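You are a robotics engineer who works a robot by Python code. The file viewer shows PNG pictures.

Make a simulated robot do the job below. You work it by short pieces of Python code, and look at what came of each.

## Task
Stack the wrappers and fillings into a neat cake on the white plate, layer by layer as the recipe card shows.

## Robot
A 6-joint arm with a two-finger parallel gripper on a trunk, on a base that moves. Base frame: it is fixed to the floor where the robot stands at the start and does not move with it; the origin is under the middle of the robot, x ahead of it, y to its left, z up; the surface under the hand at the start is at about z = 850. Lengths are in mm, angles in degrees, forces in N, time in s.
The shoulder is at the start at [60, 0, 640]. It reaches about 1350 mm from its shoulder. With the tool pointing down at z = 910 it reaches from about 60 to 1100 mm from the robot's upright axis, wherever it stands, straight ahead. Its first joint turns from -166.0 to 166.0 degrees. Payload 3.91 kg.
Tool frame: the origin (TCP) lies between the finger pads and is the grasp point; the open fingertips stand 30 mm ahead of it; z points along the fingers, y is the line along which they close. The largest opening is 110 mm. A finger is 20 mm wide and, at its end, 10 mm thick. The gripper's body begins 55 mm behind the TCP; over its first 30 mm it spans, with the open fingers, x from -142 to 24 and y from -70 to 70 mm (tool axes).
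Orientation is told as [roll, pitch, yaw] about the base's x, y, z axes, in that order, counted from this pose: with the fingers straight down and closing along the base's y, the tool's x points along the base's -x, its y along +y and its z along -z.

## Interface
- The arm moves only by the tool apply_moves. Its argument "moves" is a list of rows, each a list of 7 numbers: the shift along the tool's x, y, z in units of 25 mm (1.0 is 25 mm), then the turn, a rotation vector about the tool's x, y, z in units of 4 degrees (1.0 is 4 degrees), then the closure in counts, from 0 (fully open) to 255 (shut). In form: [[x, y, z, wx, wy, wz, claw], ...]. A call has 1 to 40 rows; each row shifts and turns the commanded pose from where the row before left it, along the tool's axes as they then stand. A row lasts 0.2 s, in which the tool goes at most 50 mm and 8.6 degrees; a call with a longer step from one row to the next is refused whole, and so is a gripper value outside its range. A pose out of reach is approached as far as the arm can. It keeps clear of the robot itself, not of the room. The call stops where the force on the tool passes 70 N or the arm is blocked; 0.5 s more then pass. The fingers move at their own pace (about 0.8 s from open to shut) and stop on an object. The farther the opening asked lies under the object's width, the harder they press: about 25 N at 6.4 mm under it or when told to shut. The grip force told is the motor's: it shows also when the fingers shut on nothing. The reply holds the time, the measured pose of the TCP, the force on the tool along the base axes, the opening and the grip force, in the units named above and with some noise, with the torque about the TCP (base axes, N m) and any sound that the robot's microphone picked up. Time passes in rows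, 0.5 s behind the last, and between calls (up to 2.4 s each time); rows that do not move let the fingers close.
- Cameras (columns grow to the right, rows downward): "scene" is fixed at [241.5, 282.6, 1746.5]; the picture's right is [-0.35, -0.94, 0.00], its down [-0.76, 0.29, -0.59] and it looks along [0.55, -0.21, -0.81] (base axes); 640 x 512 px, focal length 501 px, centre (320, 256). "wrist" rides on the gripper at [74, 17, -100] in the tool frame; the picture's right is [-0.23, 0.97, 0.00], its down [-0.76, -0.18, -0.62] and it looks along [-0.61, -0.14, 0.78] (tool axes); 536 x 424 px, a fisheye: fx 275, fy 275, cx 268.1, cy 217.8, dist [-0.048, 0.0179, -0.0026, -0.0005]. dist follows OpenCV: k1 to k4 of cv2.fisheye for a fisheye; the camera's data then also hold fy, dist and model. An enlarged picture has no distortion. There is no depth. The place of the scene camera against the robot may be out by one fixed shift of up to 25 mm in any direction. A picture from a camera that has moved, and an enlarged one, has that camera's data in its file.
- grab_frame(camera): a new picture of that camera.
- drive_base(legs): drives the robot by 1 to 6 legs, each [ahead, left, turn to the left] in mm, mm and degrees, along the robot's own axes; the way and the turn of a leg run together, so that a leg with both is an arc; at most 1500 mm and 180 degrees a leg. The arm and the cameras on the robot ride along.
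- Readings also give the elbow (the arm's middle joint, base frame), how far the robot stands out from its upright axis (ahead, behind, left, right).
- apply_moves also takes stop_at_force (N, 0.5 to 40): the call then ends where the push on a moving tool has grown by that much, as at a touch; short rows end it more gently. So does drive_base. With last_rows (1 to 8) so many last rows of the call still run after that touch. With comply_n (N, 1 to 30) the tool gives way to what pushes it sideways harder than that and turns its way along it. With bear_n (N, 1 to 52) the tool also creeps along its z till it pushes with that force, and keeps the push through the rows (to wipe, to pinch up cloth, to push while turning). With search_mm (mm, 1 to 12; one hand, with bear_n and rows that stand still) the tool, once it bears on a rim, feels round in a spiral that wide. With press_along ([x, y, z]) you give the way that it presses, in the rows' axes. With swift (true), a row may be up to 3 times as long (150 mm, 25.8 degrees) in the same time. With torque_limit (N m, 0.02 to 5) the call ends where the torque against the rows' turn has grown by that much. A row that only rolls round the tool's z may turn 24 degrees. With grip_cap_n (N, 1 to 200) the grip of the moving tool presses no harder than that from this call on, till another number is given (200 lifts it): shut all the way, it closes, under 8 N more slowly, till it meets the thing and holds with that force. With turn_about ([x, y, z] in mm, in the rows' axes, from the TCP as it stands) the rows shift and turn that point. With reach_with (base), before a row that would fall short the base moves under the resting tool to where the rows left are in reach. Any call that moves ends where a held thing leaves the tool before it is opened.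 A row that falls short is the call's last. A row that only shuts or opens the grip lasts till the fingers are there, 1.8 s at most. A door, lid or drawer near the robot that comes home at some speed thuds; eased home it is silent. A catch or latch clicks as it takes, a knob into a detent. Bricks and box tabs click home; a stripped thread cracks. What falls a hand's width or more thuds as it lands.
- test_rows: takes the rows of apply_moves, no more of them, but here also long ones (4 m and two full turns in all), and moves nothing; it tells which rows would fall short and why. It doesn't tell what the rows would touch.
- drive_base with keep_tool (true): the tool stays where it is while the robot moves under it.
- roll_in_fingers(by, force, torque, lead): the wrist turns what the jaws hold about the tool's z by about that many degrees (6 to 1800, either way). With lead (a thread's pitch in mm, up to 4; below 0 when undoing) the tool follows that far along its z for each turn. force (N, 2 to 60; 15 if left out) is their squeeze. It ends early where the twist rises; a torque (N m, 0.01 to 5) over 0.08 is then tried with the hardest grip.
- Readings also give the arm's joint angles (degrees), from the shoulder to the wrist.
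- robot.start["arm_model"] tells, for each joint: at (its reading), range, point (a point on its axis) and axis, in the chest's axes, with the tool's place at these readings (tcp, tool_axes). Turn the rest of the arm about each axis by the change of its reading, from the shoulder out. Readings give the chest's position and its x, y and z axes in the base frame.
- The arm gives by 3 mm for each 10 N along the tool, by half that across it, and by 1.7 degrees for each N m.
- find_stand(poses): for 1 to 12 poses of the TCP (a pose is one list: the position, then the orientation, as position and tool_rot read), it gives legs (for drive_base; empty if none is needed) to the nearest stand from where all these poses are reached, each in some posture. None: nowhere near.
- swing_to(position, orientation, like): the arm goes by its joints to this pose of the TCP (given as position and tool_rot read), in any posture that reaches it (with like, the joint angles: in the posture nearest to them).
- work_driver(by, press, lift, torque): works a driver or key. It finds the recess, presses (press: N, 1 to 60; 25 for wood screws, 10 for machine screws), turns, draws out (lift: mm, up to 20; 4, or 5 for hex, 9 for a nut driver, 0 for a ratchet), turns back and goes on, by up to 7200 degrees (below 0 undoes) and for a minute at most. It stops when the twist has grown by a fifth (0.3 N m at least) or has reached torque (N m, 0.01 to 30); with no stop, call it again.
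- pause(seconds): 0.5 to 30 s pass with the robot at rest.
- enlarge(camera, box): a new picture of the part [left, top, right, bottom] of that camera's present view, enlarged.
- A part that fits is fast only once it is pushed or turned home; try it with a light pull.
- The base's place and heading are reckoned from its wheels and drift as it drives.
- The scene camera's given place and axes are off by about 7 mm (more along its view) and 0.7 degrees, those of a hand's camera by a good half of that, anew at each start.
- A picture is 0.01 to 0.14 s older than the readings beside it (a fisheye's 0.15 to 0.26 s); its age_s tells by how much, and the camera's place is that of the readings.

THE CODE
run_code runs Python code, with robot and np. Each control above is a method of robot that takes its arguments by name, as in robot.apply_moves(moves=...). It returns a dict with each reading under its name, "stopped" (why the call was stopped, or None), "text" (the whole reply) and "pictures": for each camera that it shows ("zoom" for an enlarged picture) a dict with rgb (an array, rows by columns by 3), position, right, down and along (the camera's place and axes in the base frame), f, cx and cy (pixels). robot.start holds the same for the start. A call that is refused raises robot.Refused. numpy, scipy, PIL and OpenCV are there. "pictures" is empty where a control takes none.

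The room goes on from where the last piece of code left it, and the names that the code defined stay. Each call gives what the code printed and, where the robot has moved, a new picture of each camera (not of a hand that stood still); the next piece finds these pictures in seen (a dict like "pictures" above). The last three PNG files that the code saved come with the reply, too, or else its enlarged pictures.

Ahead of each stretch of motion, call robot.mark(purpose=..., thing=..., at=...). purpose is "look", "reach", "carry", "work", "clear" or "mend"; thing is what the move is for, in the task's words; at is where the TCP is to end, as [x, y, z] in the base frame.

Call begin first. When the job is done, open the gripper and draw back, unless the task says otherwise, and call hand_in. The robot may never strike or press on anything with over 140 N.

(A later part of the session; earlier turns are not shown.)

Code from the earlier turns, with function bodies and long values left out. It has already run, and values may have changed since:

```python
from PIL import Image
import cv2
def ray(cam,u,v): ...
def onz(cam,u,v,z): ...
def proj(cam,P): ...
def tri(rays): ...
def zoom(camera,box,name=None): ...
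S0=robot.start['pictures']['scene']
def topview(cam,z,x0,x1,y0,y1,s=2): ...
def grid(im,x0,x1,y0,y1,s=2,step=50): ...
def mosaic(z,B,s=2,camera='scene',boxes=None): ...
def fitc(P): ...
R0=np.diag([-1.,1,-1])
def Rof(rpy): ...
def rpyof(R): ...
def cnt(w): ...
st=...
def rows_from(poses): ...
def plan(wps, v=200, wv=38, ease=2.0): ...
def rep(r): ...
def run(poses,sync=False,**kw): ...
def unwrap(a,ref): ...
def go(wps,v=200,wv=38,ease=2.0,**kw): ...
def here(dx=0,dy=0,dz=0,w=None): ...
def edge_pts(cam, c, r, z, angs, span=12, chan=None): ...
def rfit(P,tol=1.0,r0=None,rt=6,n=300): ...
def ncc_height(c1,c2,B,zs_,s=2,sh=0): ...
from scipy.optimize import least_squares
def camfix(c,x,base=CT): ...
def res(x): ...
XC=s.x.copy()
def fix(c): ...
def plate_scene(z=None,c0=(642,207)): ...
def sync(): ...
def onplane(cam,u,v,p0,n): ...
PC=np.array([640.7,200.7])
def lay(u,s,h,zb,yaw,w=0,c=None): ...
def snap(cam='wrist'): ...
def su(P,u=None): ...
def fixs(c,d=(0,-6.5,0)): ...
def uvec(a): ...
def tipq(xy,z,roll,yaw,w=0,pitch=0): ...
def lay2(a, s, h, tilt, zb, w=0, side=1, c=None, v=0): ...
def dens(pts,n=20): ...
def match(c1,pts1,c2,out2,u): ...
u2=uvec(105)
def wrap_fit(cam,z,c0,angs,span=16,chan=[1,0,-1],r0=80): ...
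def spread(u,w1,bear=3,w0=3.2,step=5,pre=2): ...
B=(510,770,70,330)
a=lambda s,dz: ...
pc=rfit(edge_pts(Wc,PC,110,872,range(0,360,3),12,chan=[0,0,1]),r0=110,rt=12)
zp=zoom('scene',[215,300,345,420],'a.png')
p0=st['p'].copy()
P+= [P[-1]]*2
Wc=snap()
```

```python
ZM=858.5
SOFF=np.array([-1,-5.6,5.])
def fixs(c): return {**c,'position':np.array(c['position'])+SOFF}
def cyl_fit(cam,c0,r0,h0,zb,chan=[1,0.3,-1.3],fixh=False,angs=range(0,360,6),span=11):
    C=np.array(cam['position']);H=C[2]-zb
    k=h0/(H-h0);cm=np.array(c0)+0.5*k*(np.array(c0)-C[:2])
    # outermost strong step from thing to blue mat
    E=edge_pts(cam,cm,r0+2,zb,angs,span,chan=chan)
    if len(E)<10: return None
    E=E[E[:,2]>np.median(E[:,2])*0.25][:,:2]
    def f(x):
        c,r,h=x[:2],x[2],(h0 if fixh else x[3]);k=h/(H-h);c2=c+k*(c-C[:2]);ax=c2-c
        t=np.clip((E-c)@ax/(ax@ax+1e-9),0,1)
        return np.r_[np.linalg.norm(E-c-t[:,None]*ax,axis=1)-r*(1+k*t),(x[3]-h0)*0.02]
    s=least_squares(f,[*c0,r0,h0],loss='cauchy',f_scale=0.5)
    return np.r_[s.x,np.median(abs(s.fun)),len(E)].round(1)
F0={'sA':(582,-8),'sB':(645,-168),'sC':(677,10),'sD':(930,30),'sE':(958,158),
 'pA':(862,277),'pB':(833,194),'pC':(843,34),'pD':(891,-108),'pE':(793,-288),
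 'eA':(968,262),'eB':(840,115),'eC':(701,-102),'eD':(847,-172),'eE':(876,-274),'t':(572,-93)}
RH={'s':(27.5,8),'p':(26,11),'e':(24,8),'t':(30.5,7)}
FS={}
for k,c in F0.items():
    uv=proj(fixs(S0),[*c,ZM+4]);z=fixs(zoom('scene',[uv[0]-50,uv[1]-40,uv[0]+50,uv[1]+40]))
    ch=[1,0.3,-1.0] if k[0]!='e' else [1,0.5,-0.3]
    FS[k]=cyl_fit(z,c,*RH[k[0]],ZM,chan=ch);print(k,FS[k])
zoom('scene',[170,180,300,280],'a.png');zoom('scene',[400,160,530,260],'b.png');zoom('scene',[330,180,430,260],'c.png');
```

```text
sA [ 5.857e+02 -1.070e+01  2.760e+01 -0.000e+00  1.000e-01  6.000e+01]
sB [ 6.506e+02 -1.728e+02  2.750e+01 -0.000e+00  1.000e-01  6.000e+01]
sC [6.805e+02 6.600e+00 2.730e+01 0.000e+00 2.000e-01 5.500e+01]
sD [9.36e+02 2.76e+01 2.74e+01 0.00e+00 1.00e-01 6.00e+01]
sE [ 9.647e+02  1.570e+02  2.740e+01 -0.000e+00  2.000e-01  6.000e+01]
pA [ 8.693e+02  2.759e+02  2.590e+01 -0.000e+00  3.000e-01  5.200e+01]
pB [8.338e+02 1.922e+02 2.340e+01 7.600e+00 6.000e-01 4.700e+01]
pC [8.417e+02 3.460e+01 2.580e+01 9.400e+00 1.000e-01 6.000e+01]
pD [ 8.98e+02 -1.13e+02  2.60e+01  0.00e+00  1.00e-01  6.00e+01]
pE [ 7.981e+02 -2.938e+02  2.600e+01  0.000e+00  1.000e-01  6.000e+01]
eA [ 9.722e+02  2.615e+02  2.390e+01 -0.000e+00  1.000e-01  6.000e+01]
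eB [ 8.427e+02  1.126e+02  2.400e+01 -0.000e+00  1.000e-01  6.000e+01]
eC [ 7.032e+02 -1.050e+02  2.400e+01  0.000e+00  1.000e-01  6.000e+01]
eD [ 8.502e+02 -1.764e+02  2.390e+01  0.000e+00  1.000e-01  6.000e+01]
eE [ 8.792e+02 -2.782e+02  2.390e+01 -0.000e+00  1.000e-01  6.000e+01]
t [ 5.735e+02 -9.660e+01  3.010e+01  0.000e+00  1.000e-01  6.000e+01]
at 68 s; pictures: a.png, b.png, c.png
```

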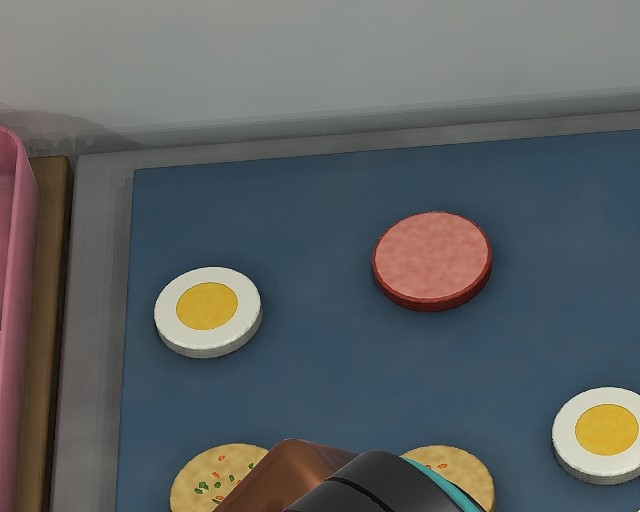

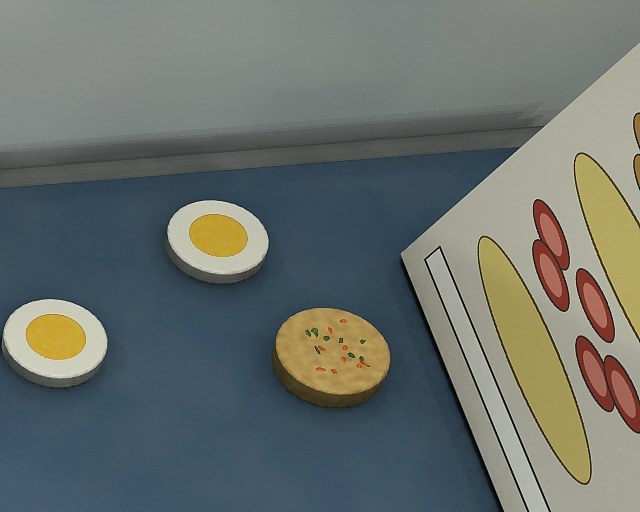

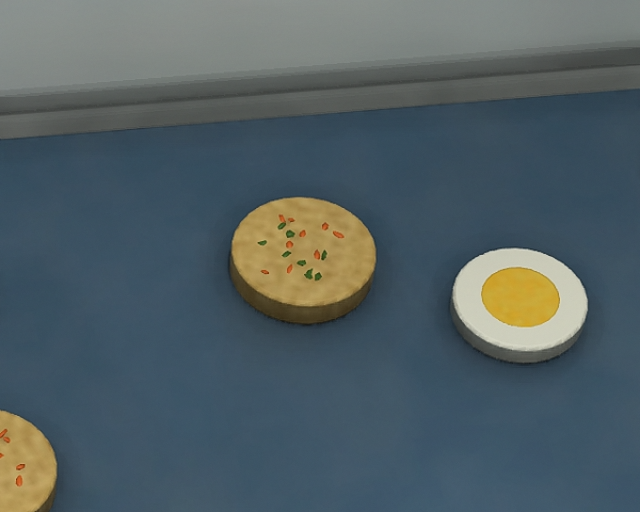

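```python
np.set_printoptions(suppress=True,precision=2)
HT={'s':8.5,'p':11.5,'e':8,'t':7.5};DI={'s':55,'p':52,'e':48,'t':60}
Cs=S0['position']+SOFF
F={}
for k,x in FS.items():
    H=Cs[2]-ZM;F[k]=Cs[:2]+(x[:2]-Cs[:2])*(H-HT[k[0]])/H
F['pB']=np.array([831.,193.]);F['pC']=np.array([841.,35.])
print({k:v.round(1).tolist() for k,v in F.items()})
def top_fit(cam,k,c0,z,span=7):
    ch=[1,0.3,-1.0] if k[0]!='e' else [1,0.5,-0.3]
    E=edge_pts(cam,c0,DI[k[0]]/2,z,range(0,360,5),span,chan=ch)
    return rfit(E,tol=0.5,r0=DI[k[0]]/2,rt=2.5,n=500)
def show(cam,c,z,rs=(),half=70,s=4,name='a.png',extra=()):
    B=(c[0]-half,c[0]+half,c[1]-half,c[1]+half);im=topview(cam,z,*B,s)
    for cc,rr in [(c,r_) for r_ in rs]+list(extra):
        cv2.circle(im,(int((B[3]-cc[1])*s*16),int((B[1]-cc[0])*s*16)),int(rr*s*16),(0,255,0),1,cv2.LINE_AA,4)
    Image.fromarray(grid(im,*B,s)).save(name)
st['rpy']=np.array([1.2,0,15.]);st['p'][2]-=1.3
robot.mark(purpose='reach',thing='sausage round',at=[*map(float,F['sC']),935.])
r=go([here(dz=22),[650,150,955,0,0,35,55],[*F['sC'],935,0,0,55,70]],v=[90,200,160])
Wc=snap()
ft=top_fit(Wc,'sC',F['sC'],ZM+9.5);print(ft)
show(Wc,F['sC'],ZM+9.5,extra=[(ft[0],ft[1])])
print(rfit(edge_pts(Wc,PC,110,872,range(0,360,3),12,chan=[0,0,1]),r0=110,rt=12))
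zp=zoom('scene',[215,300,345,420],'b.png')
print(plate_scene(zp), wrap_fit(zp,868,(640,207),range(0,360,3)))
```

```text
{'sA': [582.4, -8.0], 'sB': [646.7, -168.5], 'sC': [676.3, 9.2], 'sD': [929.4, 30.0], 'sE': [957.8, 158.1], 'pA': [861.2, 275.9], 'pB': [831.0, 193.0], 'pC': [841.0, 35.0], 'pD': [889.5, -108.0], 'pE': [790.9, -286.4], 'eA': [965.6, 261.6], 'eB': [837.3, 114.1], 'eC': [699.1, -101.6], 'eD': [844.7, -172.3], 'eE': [873.5, -273.2], 't': [570.7, -93.5]}
t 71.3 pos [677.5, 10.1, 932.8] rot [0.1, -0.1, 55.1] F [0.6, 0.0, -0.3] w 69.2 gf 0.1 stop None
   > joints allow a turn about the tool's z of: [220.0, -110.0]
(array([675.9,  10.8]), np.float64(26.9), np.float64(0.27), 59, 72)
(array([645. , 207.8]), np.float64(113.5), np.float64(0.46), 49, 120)
(array([641.8, 207. ]), np.float64(109.9), np.float64(0.24), 112, 113) (array([642.5, 207.6]), np.float64(1.5), 120)
at 71 s; pictures: scene, wrist, a.png, b.png
```

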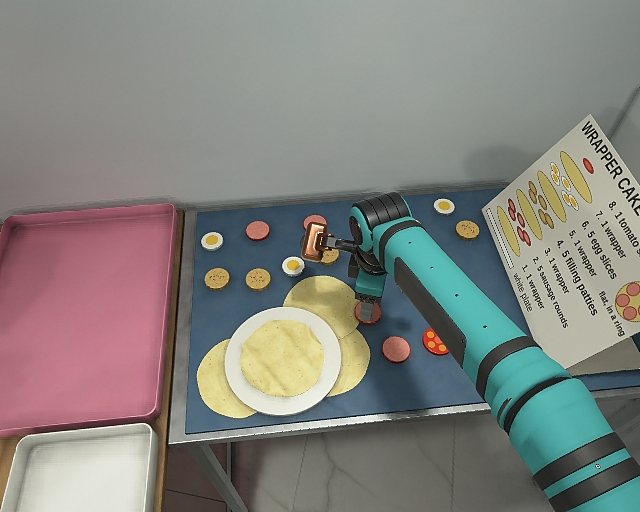

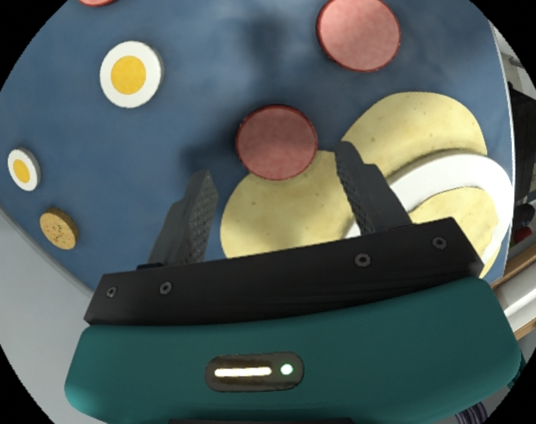

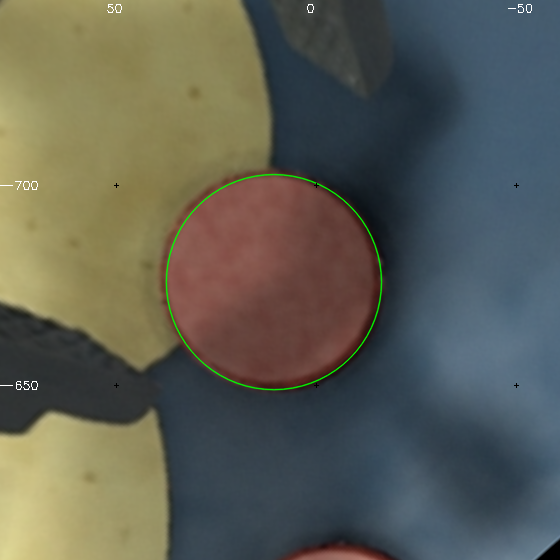

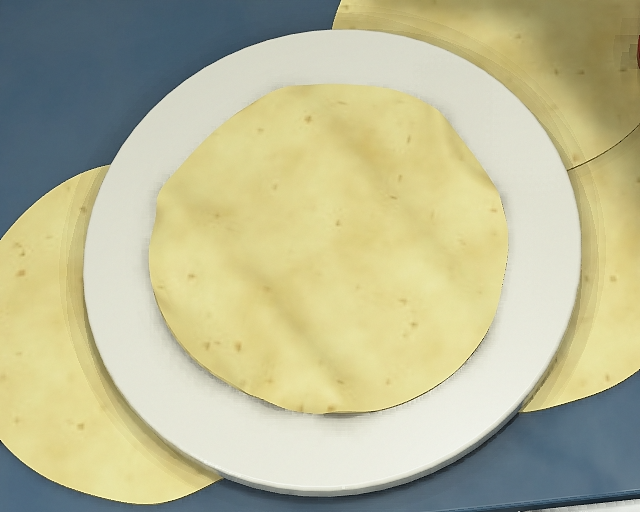

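```python
for k in ('sA','eC','eD','pD'):
    try: print(k,F[k],top_fit(Wc,k,F[k],ZM+HT[k[0]]))
    except Exception as e: print(k,e)
PC=np.array([641.,201.5])
RING={'s':49.5,'p':48.5,'e':48.}
def slot(k,a): return PC+RING[k[0]]*uvec(a)
def pick(k,c,yaw,ztip=860.5,name=None):
    sync();d=DI[k[0]]
    robot.mark(purpose='reach',thing=name,at=[*map(float,c),ztip+30])
    P=plan([[*c,ztip+30+14,0,0,yaw,d+13],[*c,ztip+30,0,0,yaw,d+13]],v=[110,60])
    r=run(list(P)+[[*P[-1][:6],d-3.5]])
    return r
r=pick('sC',np.array([675.9,11.2]),55,ztip=862,name='sausage round')
zb=zoom('wrist',[170,80,380,260],'b.png')
```

```text
sA [582.41  -7.96] (array([582.8,  -4.3]), np.float64(27.1), np.float64(0.18), 48, 48)
eC [ 699.05 -101.58] (array([698. , -98.7]), np.float64(23.6), np.float64(0.14), 72, 72)
eD [ 844.74 -172.34] (array([ 841.8, -170.7]), np.float64(23.5), np.float64(0.24), 54, 72)
pD [ 889.53 -107.98] (array([ 887. , -108.7]), np.float64(25.5), np.float64(0.26), 50, 72)
t 73.2 pos [676.7, 10.7, 892.2] rot [0.3, -0.1, 55.0] F [0.4, 0.1, 1.8] w 54.1 gf 9.4 stop None
   > joints allow a turn about the tool's z of: [220.0, -110.0]
at 73 s; pictures: scene, wrist, b.png
```

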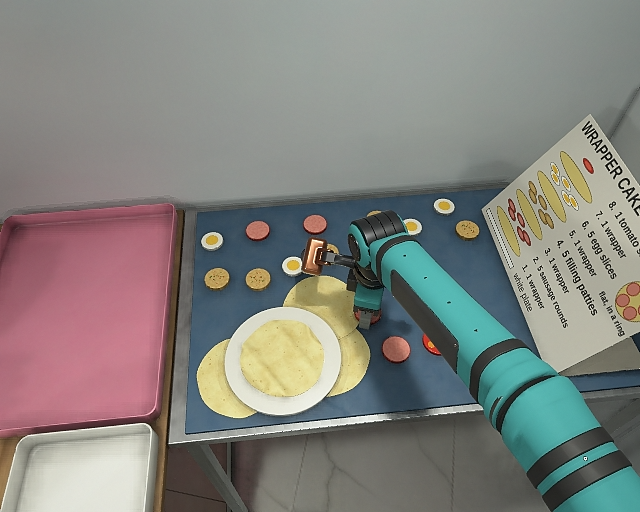

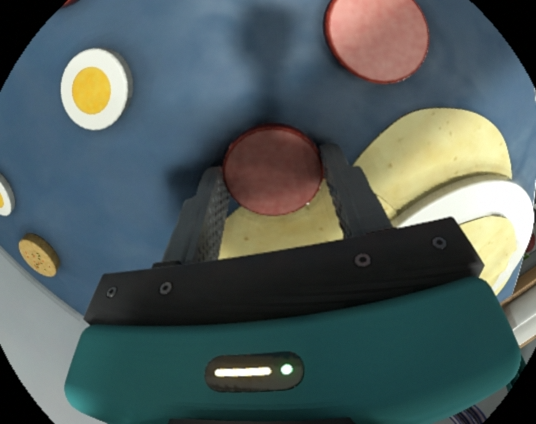

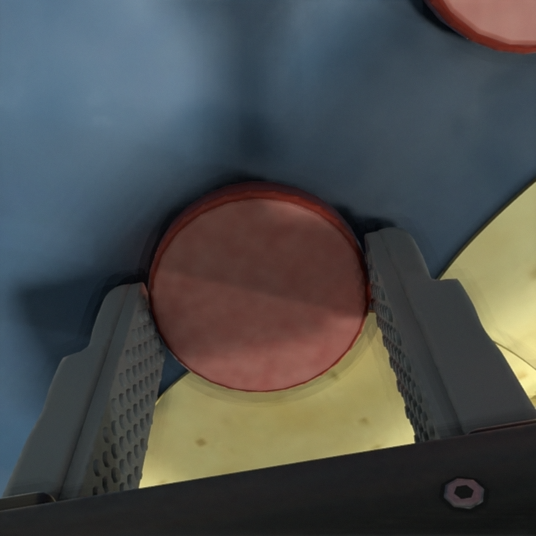

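```python
def inhand(k,dz,save=None):
    r=st['last'];p=np.array(r['position']);R=Rof(r['tool_rot'])
    z=fix(zoom('wrist',[200,100,350,235]))
    f=top_fit(z,k,p[:2],p[2]-30+dz,span=6)
    if save: show(z,p[:2],p[2]-30+dz,half=45,s=6,name=save,extra=[(f[0],f[1])])
    off=R.T@np.r_[f[0]-p[:2],0]
    print('in hand',off[:2].round(1),f[1:]);return off[:2]
def carry(k,a,yaw,ztcp,name,c=None,zc=None):
    c=slot(k,a) if c is None else c
    robot.mark(purpose='carry',thing=name,at=[*map(float,c),float(ztcp)])
    p=st['p'].copy();y0=st['rpy'][2];w=st['w'];zc=zc or ztcp+32
    d=c-p[:2];L=np.linalg.norm(d);e=d/L
    wps=[[*(p[:2]+e*2),p[2]+20,0,0,y0,w],[*(p[:2]+e*L*0.4),zc,0,0,y0+(yaw-y0)*0.4,w],[*(c-e*min(25,L*0.2)),zc-4,0,0,y0+(yaw-y0)*0.92,w],[*c,ztcp+12,0,0,yaw,w]]
    return go(wps,v=[100,200,200,110])
o=inhand('sC',5.5,'a.png')
r=carry('sC',-53,37,907.5,'sausage round')
o=inhand('sC',5.5,'b.png')
Wc=snap();print(rfit(edge_pts(Wc,PC,110,872,range(0,360,3),12,chan=[0,0,1]),r0=110,rt=12))
```

```text
in hand [-0.3  0.7] (np.float64(27.3), np.float64(0.25), 43, 72)
t 75.2 pos [671.5, 163.2, 921.0] rot [0.1, 0.0, 37.0] F [0.2, -0.2, -0.1] w 54.1 gf 9.3 stop None
   > joints allow a turn about the tool's z of: [190.0, -150.0]
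in hand [-1.3 -1.8] (np.float64(27.6), np.float64(0.23), 43, 72)
(array([642.4, 202.6]), np.float64(109.7), np.float64(0.26), 52, 94)
at 75 s; pictures: scene, wrist, a.png, b.png
```

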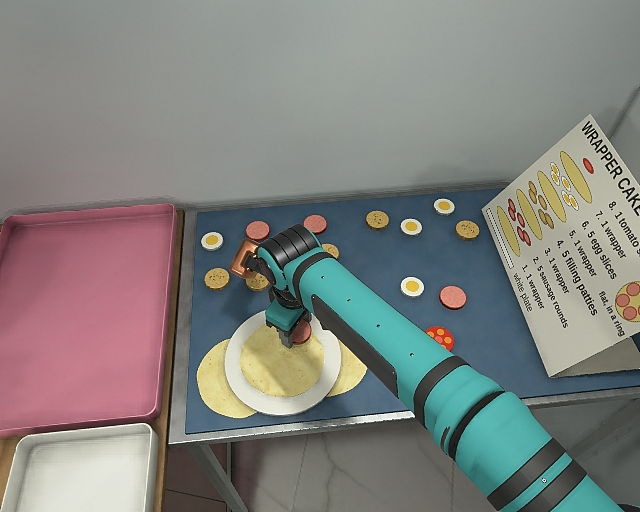

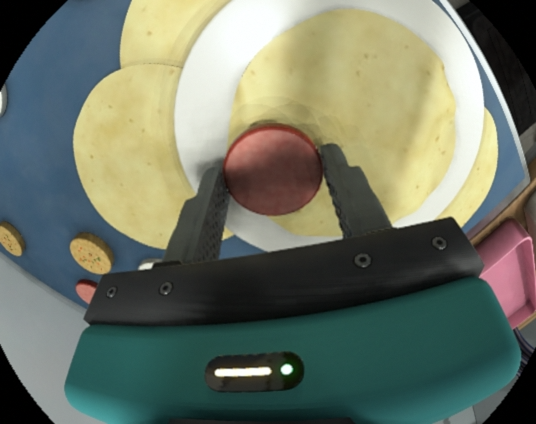

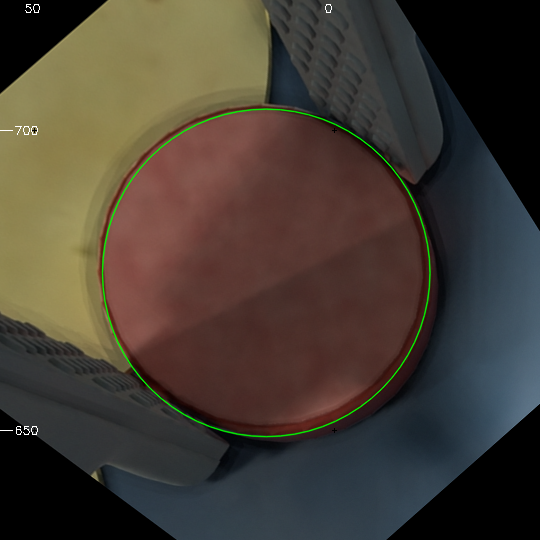

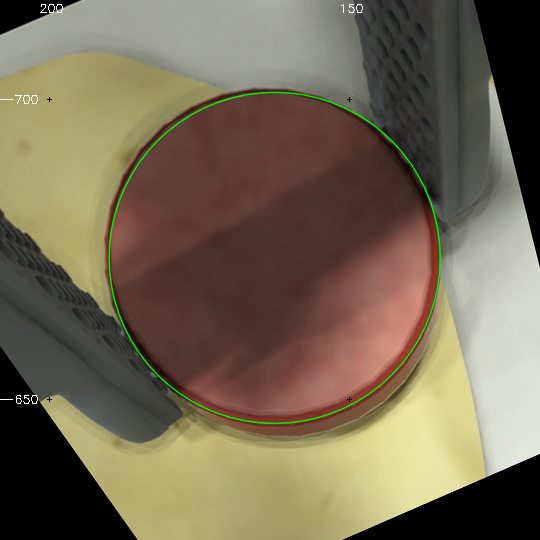

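```python
def settle(t=0.5):
    r=robot.pause(seconds=t);st['last']=r;return r
def toolcam(z):
    # camera in a frame with origin at the TCP and axes R0-like (yaw 0, pointing down)
    c=camfix(z,XC);return {**c,'position':R0@c['position'],'right':R0@c['right'],'down':R0@c['down'],'along':R0@c['along']}
def inhand(k,dz,save=None):
    z=toolcam(zoom('wrist',[200,100,350,235]))
    f=top_fit(z,k,(0,0),-30+dz,span=6)
    if save: show(z,(0,0),-30+dz,half=45,s=6,name=save,extra=[(f[0],f[1])])
    print('in hand (ahead,left)',f[0],f[1:]);return f[0]
r=settle();rep(r);print(st['p'])
o=inhand('sC',5.5)
def place(k,c,yaw,ztcp,o=(0,0),dopen=8):
    sync();d=DI[k[0]];w=st['w']
    cy,sy=np.cos(np.radians(yaw)),np.sin(np.radians(yaw))
    t=np.array(c)-o[0]*np.array([cy,sy])
    P=plan([[*t,ztcp+5,0,0,yaw,w],[*t,ztcp,0,0,yaw,w]],v=[45,25],ease=1.0)
    return run(P)
r=place('sC',slot('s',-53),37,907.3,o)
```

```text
t 75.7 pos [671.2, 163.3, 920.8] rot [0.1, 0.0, 37.0] F [-0.1, 0.6, 0.7] w 54.1 gf 9.9 stop None
   > mean force: [-0.12, 0.18, -0.22]
[670.79 161.97 919.5 ]
in hand (ahead,left) [-0.3 -0.3] (np.float64(27.1), np.float64(0.24), 42, 72)
t 76.7 pos [670.3, 159.9, 907.5] rot [0.1, 0.0, 37.0] F [1.0, 1.0, 1.2] w 54.1 gf 9.8 stop None
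   > joints allow a turn about the tool's z of: [190.0, -150.0]
at 77 s; pictures: scene, wrist, 137_zoom.png
```

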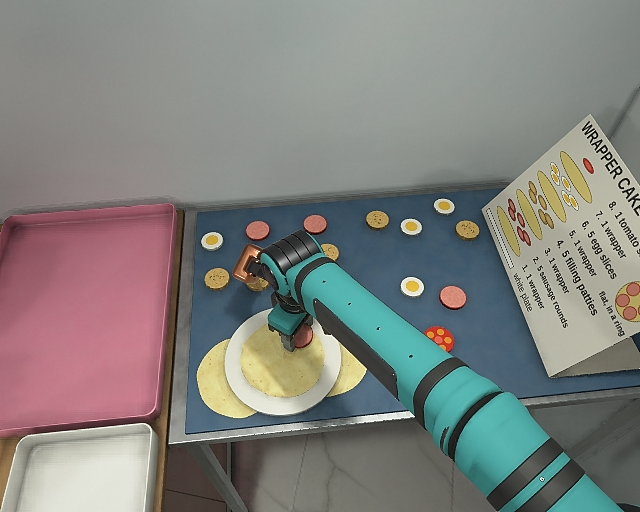

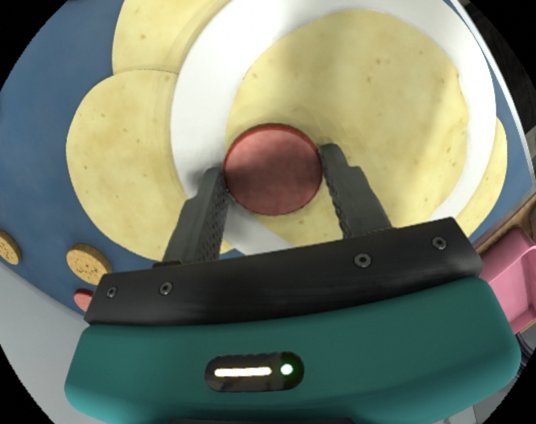

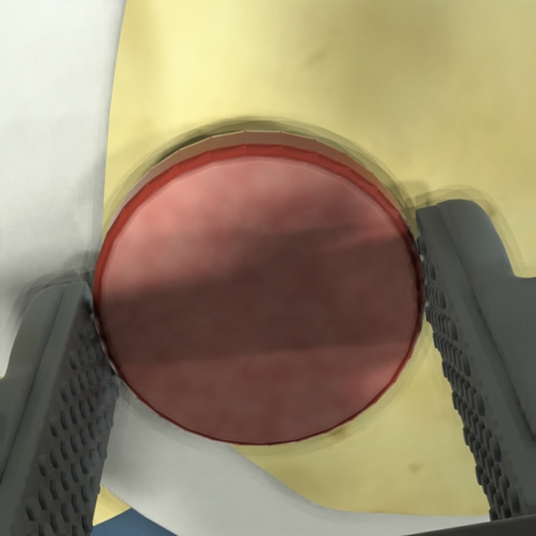

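```python
def release_to(k,nk,c,yaw,name,zh=935,zc=None,wn=None,nname=None):
    d=DI[k[0]];p=st['p'].copy();y0=st['rpy'][2];wo=d+7
    wn=wn or DI[nk[0]]+14
    robot.mark(purpose='clear',thing=name,at=[float(p[0]),float(p[1]),float(p[2]+22)])
    run([here(w=wo),here(dz=4,w=wo),here(dz=14,w=wo)]) if False else None
    zc=zc or max(p[2]+38,zh+10)
    c=np.array(c,float);dd=c-p[:2];L=np.linalg.norm(dd);e=dd/L
    first=[here(w=wo)]
    st_w=st['w'];st['w']=wo
    wps=[[*p[:2],p[2]+17,0,0,y0,wo],[*(p[:2]+e*min(45,L*0.3)),zc,0,0,y0+(yaw-y0)*min(0.3,45/L),wo],[*(c-e*min(30,L*0.2)),max(zh+8,zc-6),0,0,y0+(yaw-y0)*0.92,wn],[*c,zh,0,0,yaw,wn]]
    P=plan(wps,v=[90,180,220,120],ease=2.0)
    st['w']=st_w
    robot.mark(purpose='reach',thing=nname or name,at=[*map(float,c),float(zh)])
    return run(first+list(P))
def locate(k,c0=None,save='a.png'):
    settle();c0=F[k] if c0 is None else c0
    Wc=snap();z=ZM+HT[k[0]]
    uv=proj(Wc,[*c0,z]);zz=fix(zoom('wrist',[max(0,uv[0]-70),max(0,uv[1]-65),uv[0]+70,uv[1]+65]))
    ft=top_fit(zz,k,c0,z,span=8);print(k,'at',ft,'scene',F[k].round(1))
    show(zz,c0,z,half=45,s=5,extra=[(ft[0],ft[1])],name=save)
    return ft[0]
def stackview(name='b.png'):
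    return fixs(zoom('scene',[215,300,345,420],name))
r=release_to('sC','sB',F['sB']+[0,3],0,'sausage round')
c=locate('sB')
zp=stackview()
print(top_fit(zp,'s',slot('s',-53),874+8))
```

```text
t 80.8 pos [646.5, -169.8, 932.9] rot [0.6, -0.3, -0.1] F [0.1, -0.8, 0.0] w 68.0 gf 0.0 stop None
   > joints allow a turn about the tool's z of: [180.0, -150.0]
sB at (array([ 646. , -167.7]), np.float64(27.4), np.float64(0.11), 64, 72) scene [ 646.7 -168.5]
(array([671. , 159.5]), np.float64(26.8), np.float64(0.22), 64, 72)
at 81 s; pictures: scene, wrist, a.png, b.png
```

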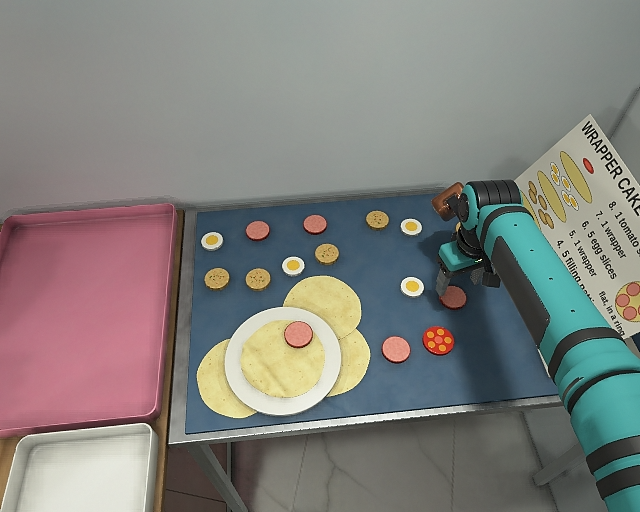

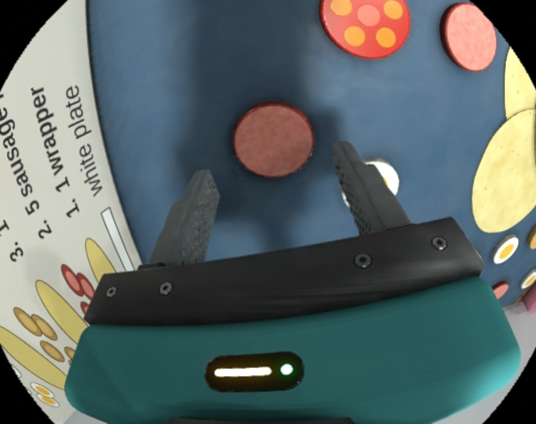

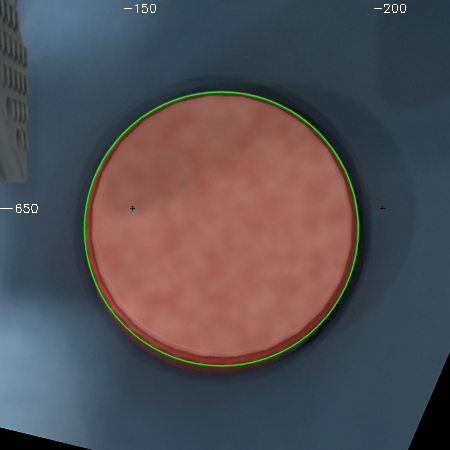

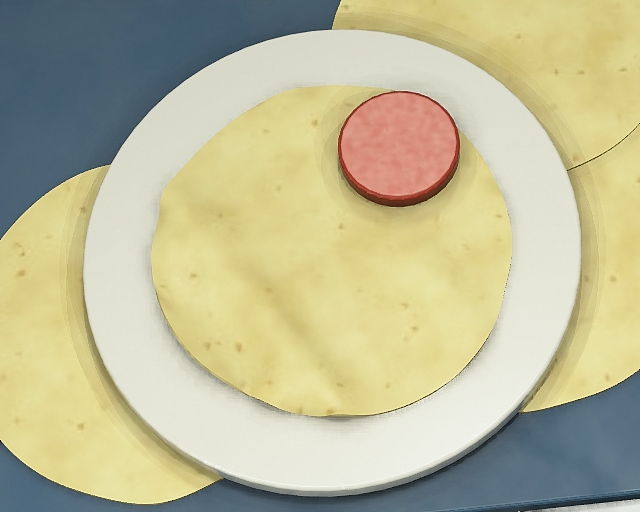

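```python
def sync():
    r=st['last'];st['p']=np.array(r['position'],float);m=unwrap(r['tool_rot'],st['rpy'])
    if np.abs(m-st['rpy']).max()>0.3: st['rpy']=m
PL={'sC':np.array([671.,159.5])}
r=pick('sB',c,0,ztip=861,name='sausage round')
o=inhand('sB',6.3)
r=carry('sB',-125,-35,906.5,'sausage round')
r=settle();o=inhand('sB',6.3)
r=place('sB',slot('s',-125),-35,906.6,o)
```

```text
t 82.6 pos [645.8, -167.2, 896.1] rot [-1.3, 0.0, -0.2] F [-2.4, -0.4, 15.3] w 51.2 gf 0.9 stop None
   > joints allow a turn about the tool's z of: [180.0, -150.0]
in hand (ahead,left) [-3.4  1.5] (np.float64(25.7), np.float64(0.21), 20, 72)
t 86.2 pos [609.8, 160.4, 917.8] rot [-0.2, 0.0, -34.8] F [-0.1, 0.2, -0.5] w 51.0 gf 0.1 stop None
   > joints allow a turn about the tool's z of: [120.0, -220.0]
in hand (ahead,left) [-1.9  3.8] (np.float64(26.6), np.float64(0.24), 18, 72)
t 87.7 pos [616.5, 159.7, 906.2] rot [-0.2, 0.0, -34.7] F [1.3, 0.2, -0.2] w 51.0 gf 0.1 stop None
   > joints allow a turn about the tool's z of: [120.0, -220.0]
at 88 s; pictures: scene, wrist, 147_zoom.png, 150_zoom.png
```

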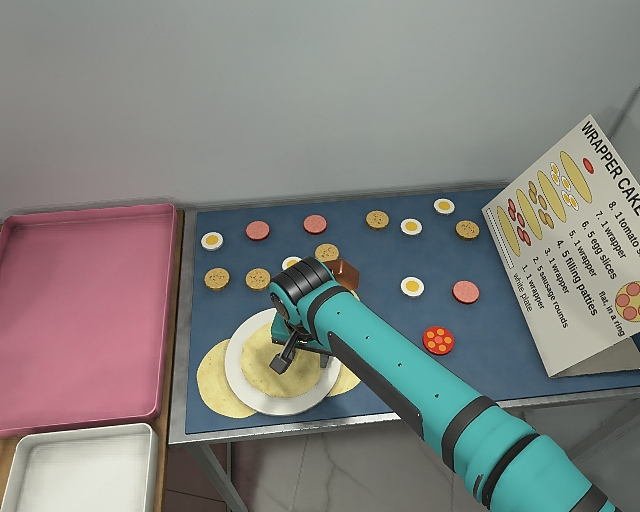

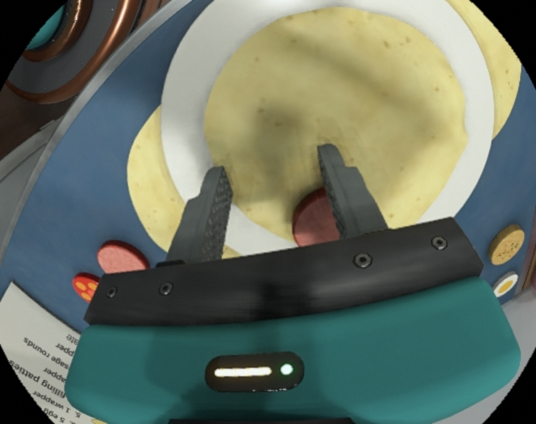

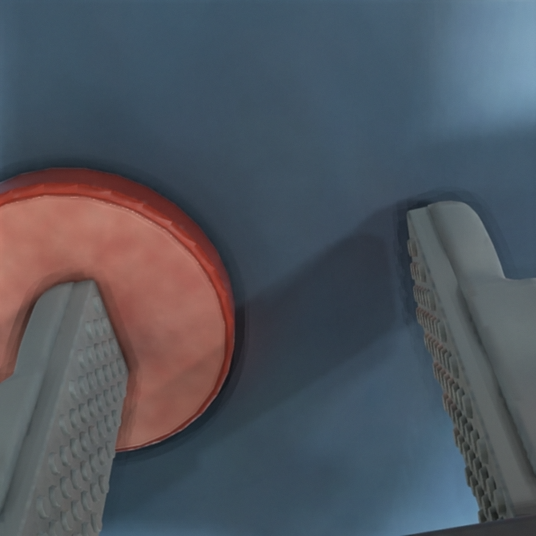

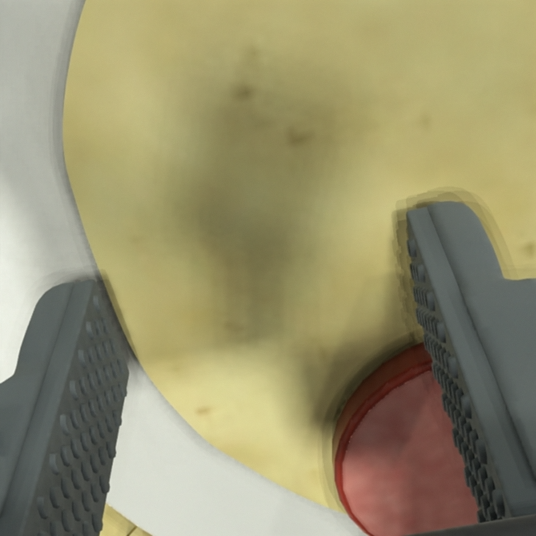

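```python
def scene_loc(k,c0,span=10):
    uv=proj(fixs(S0),[*c0,ZM+4]);z=fixs(zoom('scene',[uv[0]-50,uv[1]-40,uv[0]+50,uv[1]+40]))
    return top_fit(z,k,c0,ZM+HT[k[0]],span=span)
c0=onz(fixs(S0),465.5,292,ZM+8.5)[:2];f=scene_loc('sB',c0);print(c0,f);F['sB']=f[0]
def pick(k,c,yaw,ztip=860.5,name=None):
    sync();d=DI[k[0]]
    robot.mark(purpose='reach',thing=name,at=[*map(float,c),ztip+30])
    P=plan([[*c,ztip+30+16,0,0,yaw,d+15],[*c,ztip+30,0,0,yaw,d+15]],v=[90,45])
    r=run(list(P)+[P[-1]]*2+[[*P[-1][:6],d-3.5]])
    assert abs(r['width']-d)<2.6 and r['grasp_force']>4, 'no grip'
    return r
sync()
c=F['sA']+[0.3,2.5]
robot.mark(purpose='mend',thing='sausage round',at=[*map(float,c),925.])
p=st['p']
r=go([here(dz=18),[p[0]-8,p[1]-45,942,0,0,-35,60],[c[0]+4,c[1]+25,935,0,0,-35,70],[*c,925,0,0,-35,70]],v=[90,180,200,110])
c=locate('sA');rep(st['last'])
```

```text
[ 647.79 -198.53] (array([ 648.6, -200. ]), np.float64(27.3), np.float64(0.14), 72, 72)
t 90.5 pos [582.3, -3.4, 926.2] rot [-0.4, 0.2, -34.6] F [0.1, 0.0, -1.0] w 70.0 gf 0.1 stop None
   > joints allow a turn about the tool's z of: [130.0, -200.0]
sA at (array([582.7,  -5.7]), np.float64(27.4), np.float64(0.1), 60, 72) scene [582.4  -8. ]
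t 91.0 pos [582.4, -3.4, 926.1] rot [-0.4, 0.2, -34.6] F [0.0, 0.2, -0.1] w 70.0 gf 0.0 stop None
   > mean force: [-0.08, 0.29, 0.02]
at 91 s; pictures: scene, wrist, a.png
```

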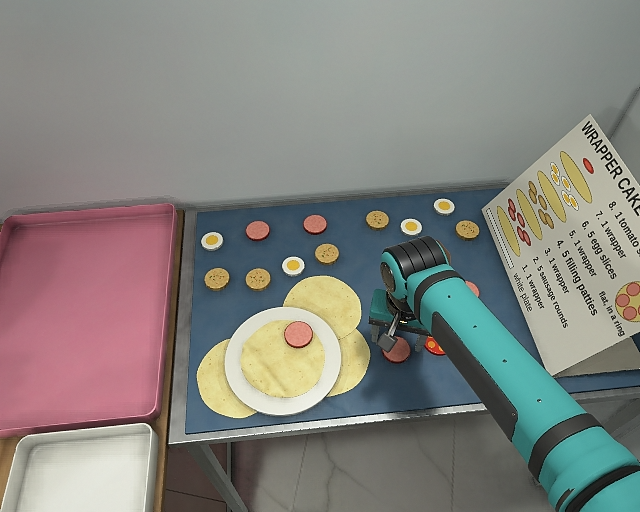

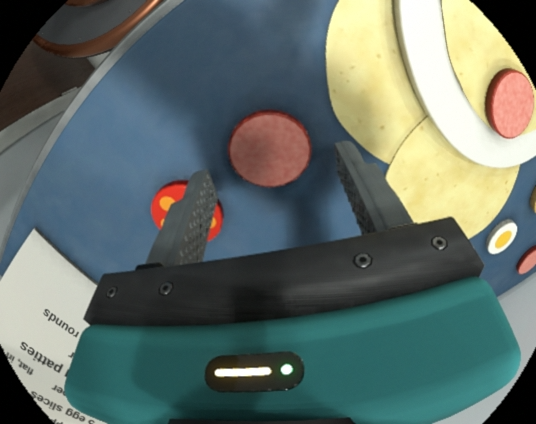

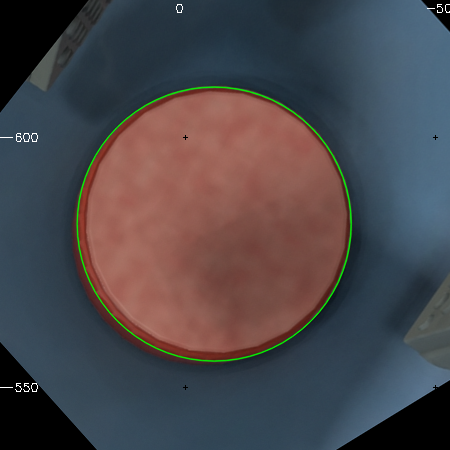

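```python
r=pick('sA',c,-35,ztip=861,name='sausage round')
o=inhand('sA',6.3)
r=carry('sA',-125,-35,906.5,'sausage round')
assert r['grasp_force']>4
r=settle();o=inhand('sA',6.3)
r=place('sA',slot('s',-125),-35,906.6,o)
```

```text
t 93.0 pos [581.8, -5.4, 890.3] rot [0.1, -0.1, -35.1] F [-0.6, 0.0, -0.1] w 53.3 gf 7.8 stop None
   > mean force: [-0.07, -0.15, 0.08]
   > joints allow a turn about the tool's z of: [130.0, -200.0]
in hand (ahead,left) [-1.7  0.2] (np.float64(27.0), np.float64(0.21), 50, 72)
t 95.2 pos [614.6, 161.7, 917.8] rot [0.0, -0.1, -35.1] F [0.4, -1.2, -0.3] w 53.3 gf 7.5 stop None
   > joints allow a turn about the tool's z of: [120.0, -220.0]
in hand (ahead,left) [-2.  -0.3] (np.float64(26.3), np.float64(0.22), 33, 72)
t 96.6 pos [613.5, 160.4, 905.8] rot [0.0, -0.1, -35.1] F [0.0, -0.6, 1.5] w 53.3 gf 7.6 stop None
   > joints allow a turn about the tool's z of: [120.0, -220.0]
at 97 s; pictures: scene, wrist, 160_zoom.png, 163_zoom.png
```

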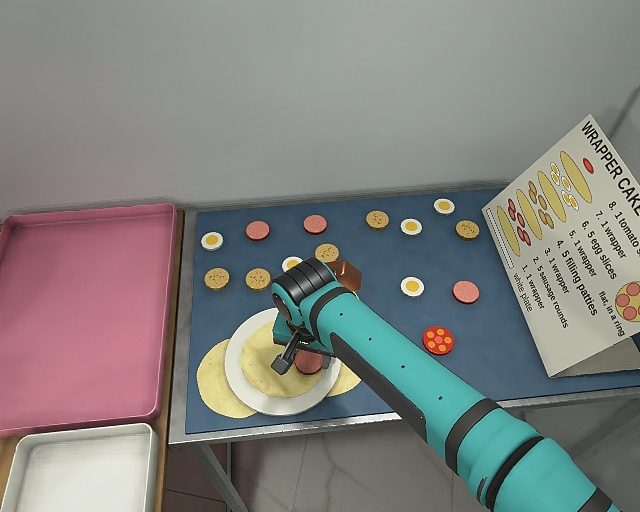

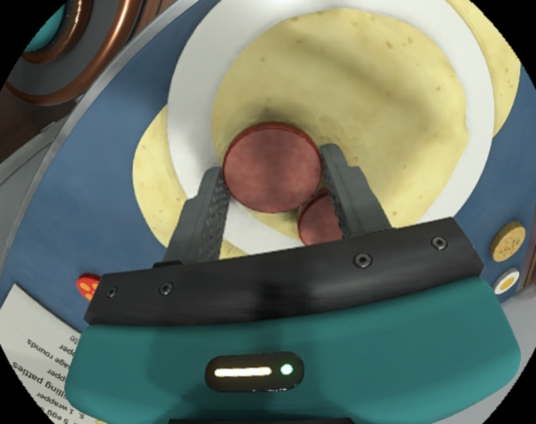

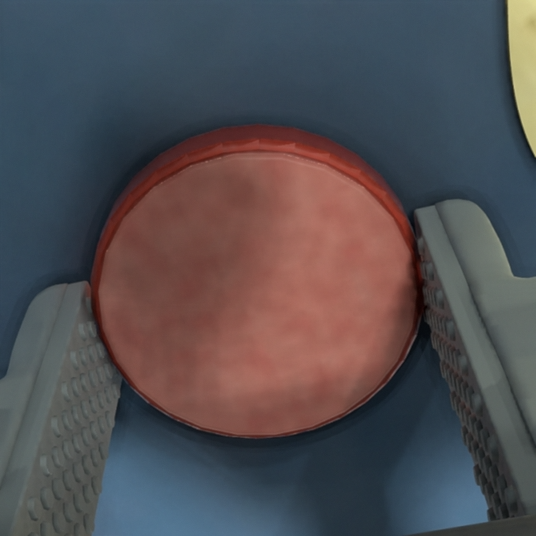

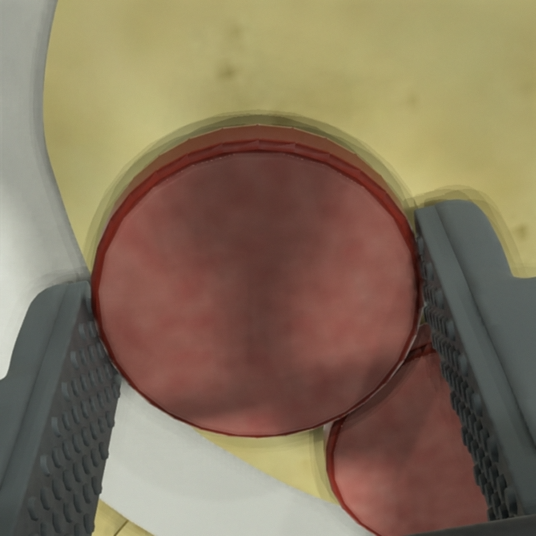

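```python
r=release_to('sA','sB',F['sB']+[-0.7,2],0,'sausage round',zh=925,wn=70)
c=locate('sB');rep(st['last'])
zp=stackview()
PL['sA']=top_fit(zp,'s',slot('s',-125),874+8)[0];PL['sC']=top_fit(zp,'s',slot('s',-53),874+8)[0];print(PL)
```

```text
t 100.1 pos [644.4, -199.5, 926.8] rot [0.2, 0.0, 0.0] F [-0.6, -0.7, 0.0] w 69.7 gf 0.0 stop None
   > joints allow a turn about the tool's z of: [190.0, -150.0]
sB at (array([ 647.8, -198.7]), np.float64(27.6), np.float64(0.14), 64, 72) scene [ 648.6 -200. ]
t 100.6 pos [644.5, -199.4, 926.7] rot [0.2, 0.0, 0.0] F [0.4, -0.2, -0.1] w 69.7 gf 0.0 stop None
   > mean force: [-0.06, -0.27, 0.11]
{'sC': array([671. , 159.5]), 'sA': array([613. , 159.1])}
at 101 s; pictures: scene, wrist, a.png, b.png
```

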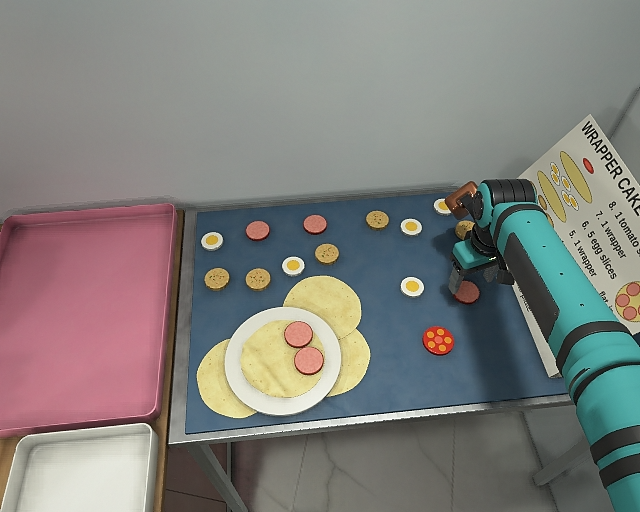

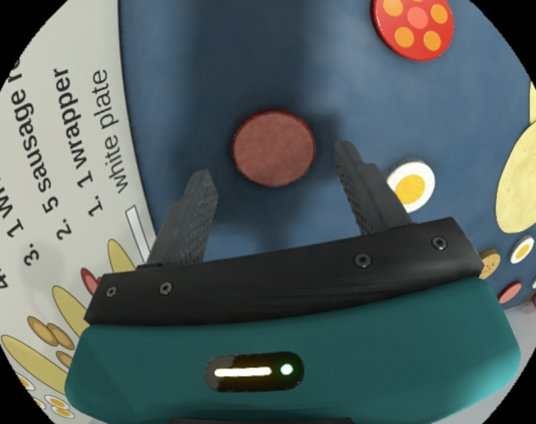

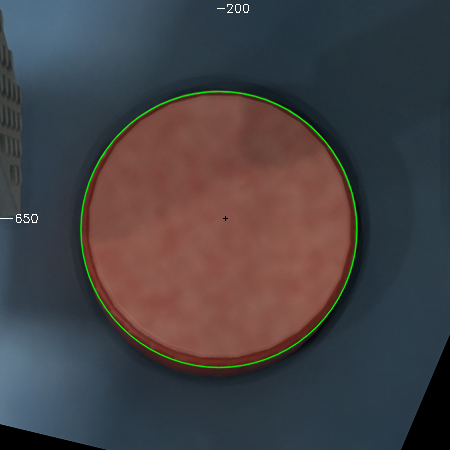

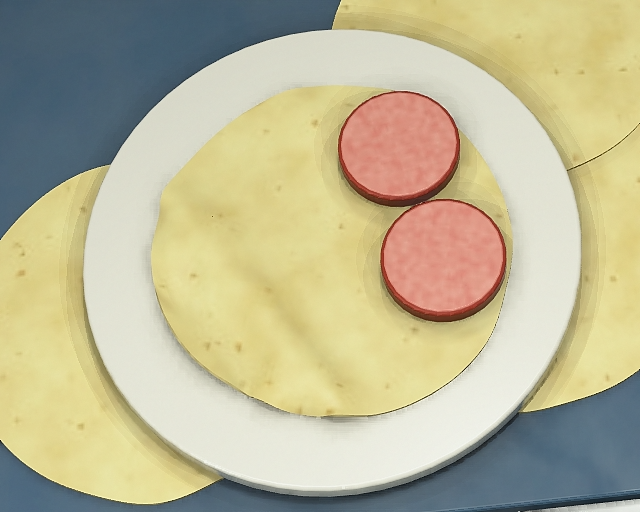

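```python
r=pick('sB',c,0,ztip=861,name='sausage round')
o=inhand('sB',6.3)
r=carry('sB',91,1,906.5,'sausage round',zc=945)
assert r['grasp_force']>4
r=settle();o=inhand('sB',6.3)
r=place('sB',slot('s',91),1,906.6,o)
```

```text
t 102.7 pos [647.6, -198.3, 888.9] rot [0.1, 0.1, 0.0] F [-0.3, -0.7, 1.4] w 53.7 gf 7.4 stop None
   > mean force: [0.04, -0.07, 0.97]
   > joints allow a turn about the tool's z of: [190.0, -150.0]
in hand (ahead,left) [-1.2 -0. ] (np.float64(27.4), np.float64(0.22), 52, 72)
t 106.5 pos [642.8, 249.4, 918.0] rot [-0.2, 0.0, 1.0] F [0.5, -0.2, 0.0] w 53.7 gf 7.2 stop None
   > joints allow a turn about the tool's z of: [150.0, -190.0]
in hand (ahead,left) [-1.5 -0.2] (np.float64(26.7), np.float64(0.23), 47, 72)
t 108.1 pos [641.7, 250.8, 905.6] rot [-0.2, 0.0, 1.1] F [0.3, -0.1, -0.1] w 53.7 gf 7.2 stop None
   > joints allow a turn about the tool's z of: [150.0, -190.0]
at 108 s; pictures: scene, wrist, 173_zoom.png, 176_zoom.png
```

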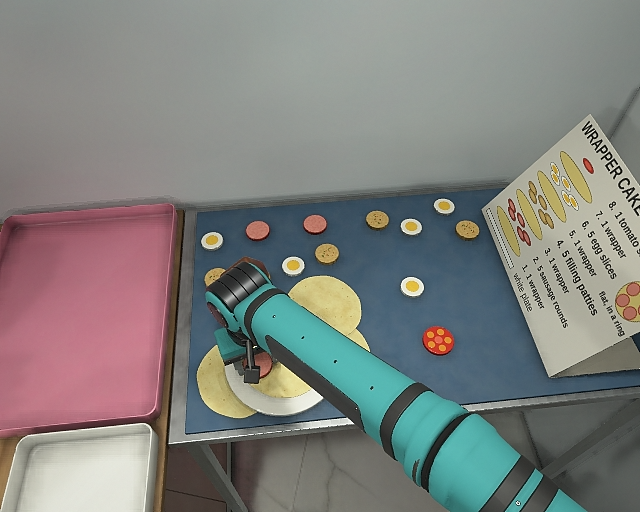

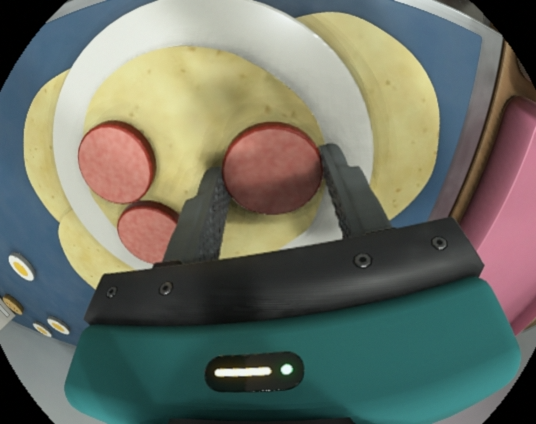

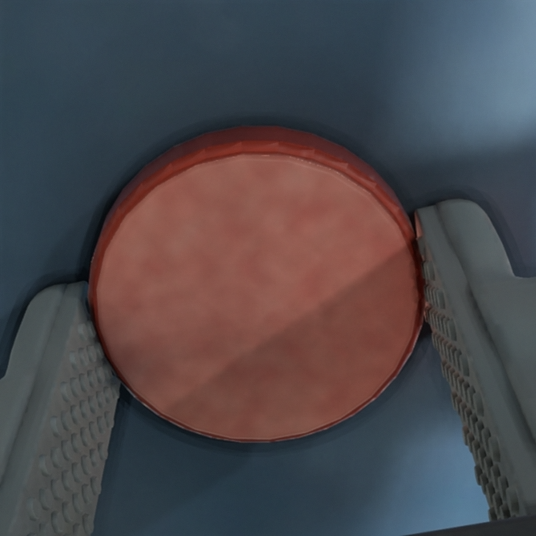

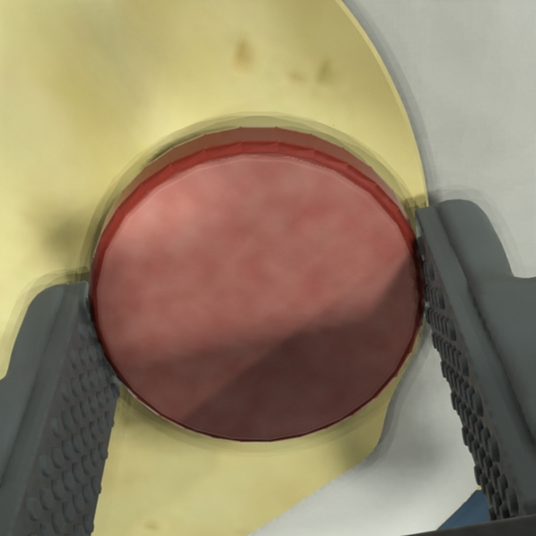

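```python
r=release_to('sB','sD',F['sD']+[-1.5,0],76,'sausage round',zh=925,wn=70)
c=locate('sD');rep(st['last'])
zp=stackview()
Wc=snap()
for k in ('sE','pC','eB','pD'):
    try: print(k,F[k],top_fit(Wc,k,F[k],ZM+HT[k[0]]))
    except Exception as e: print(k,e)
```

```text
t 112.2 pos [925.9, 30.2, 924.7] rot [0.0, 0.1, 75.9] F [-0.2, 0.4, -0.5] w 69.4 gf 0.1 stop None
   > joints allow a turn about the tool's z of: [240.0, -90.0]
sD at (array([932.6,  28.6]), np.float64(27.3), np.float64(0.09), 72, 72) scene [929.4  30. ]
t 112.7 pos [925.4, 32.2, 923.7] rot [0.0, 0.1, 75.9] F [0.3, -0.3, 0.0] w 69.4 gf 0.0 stop None
   > mean force: [-0.2, 0.11, -0.21]
sE [957.81 158.14] (array([958.6, 156.8]), np.float64(26.8), np.float64(0.18), 15, 72)
pC [841.  35.] (array([842.5,  34.6]), np.float64(25.9), np.float64(0.23), 71, 72)
eB [837.31 114.07] (array([839.4, 114.6]), np.float64(24.0), np.float64(0.2), 52, 72)
pD too many indices for array: array is 1-dimensional, but 2 were indexed
at 113 s; pictures: scene, wrist, a.png, b.png
```

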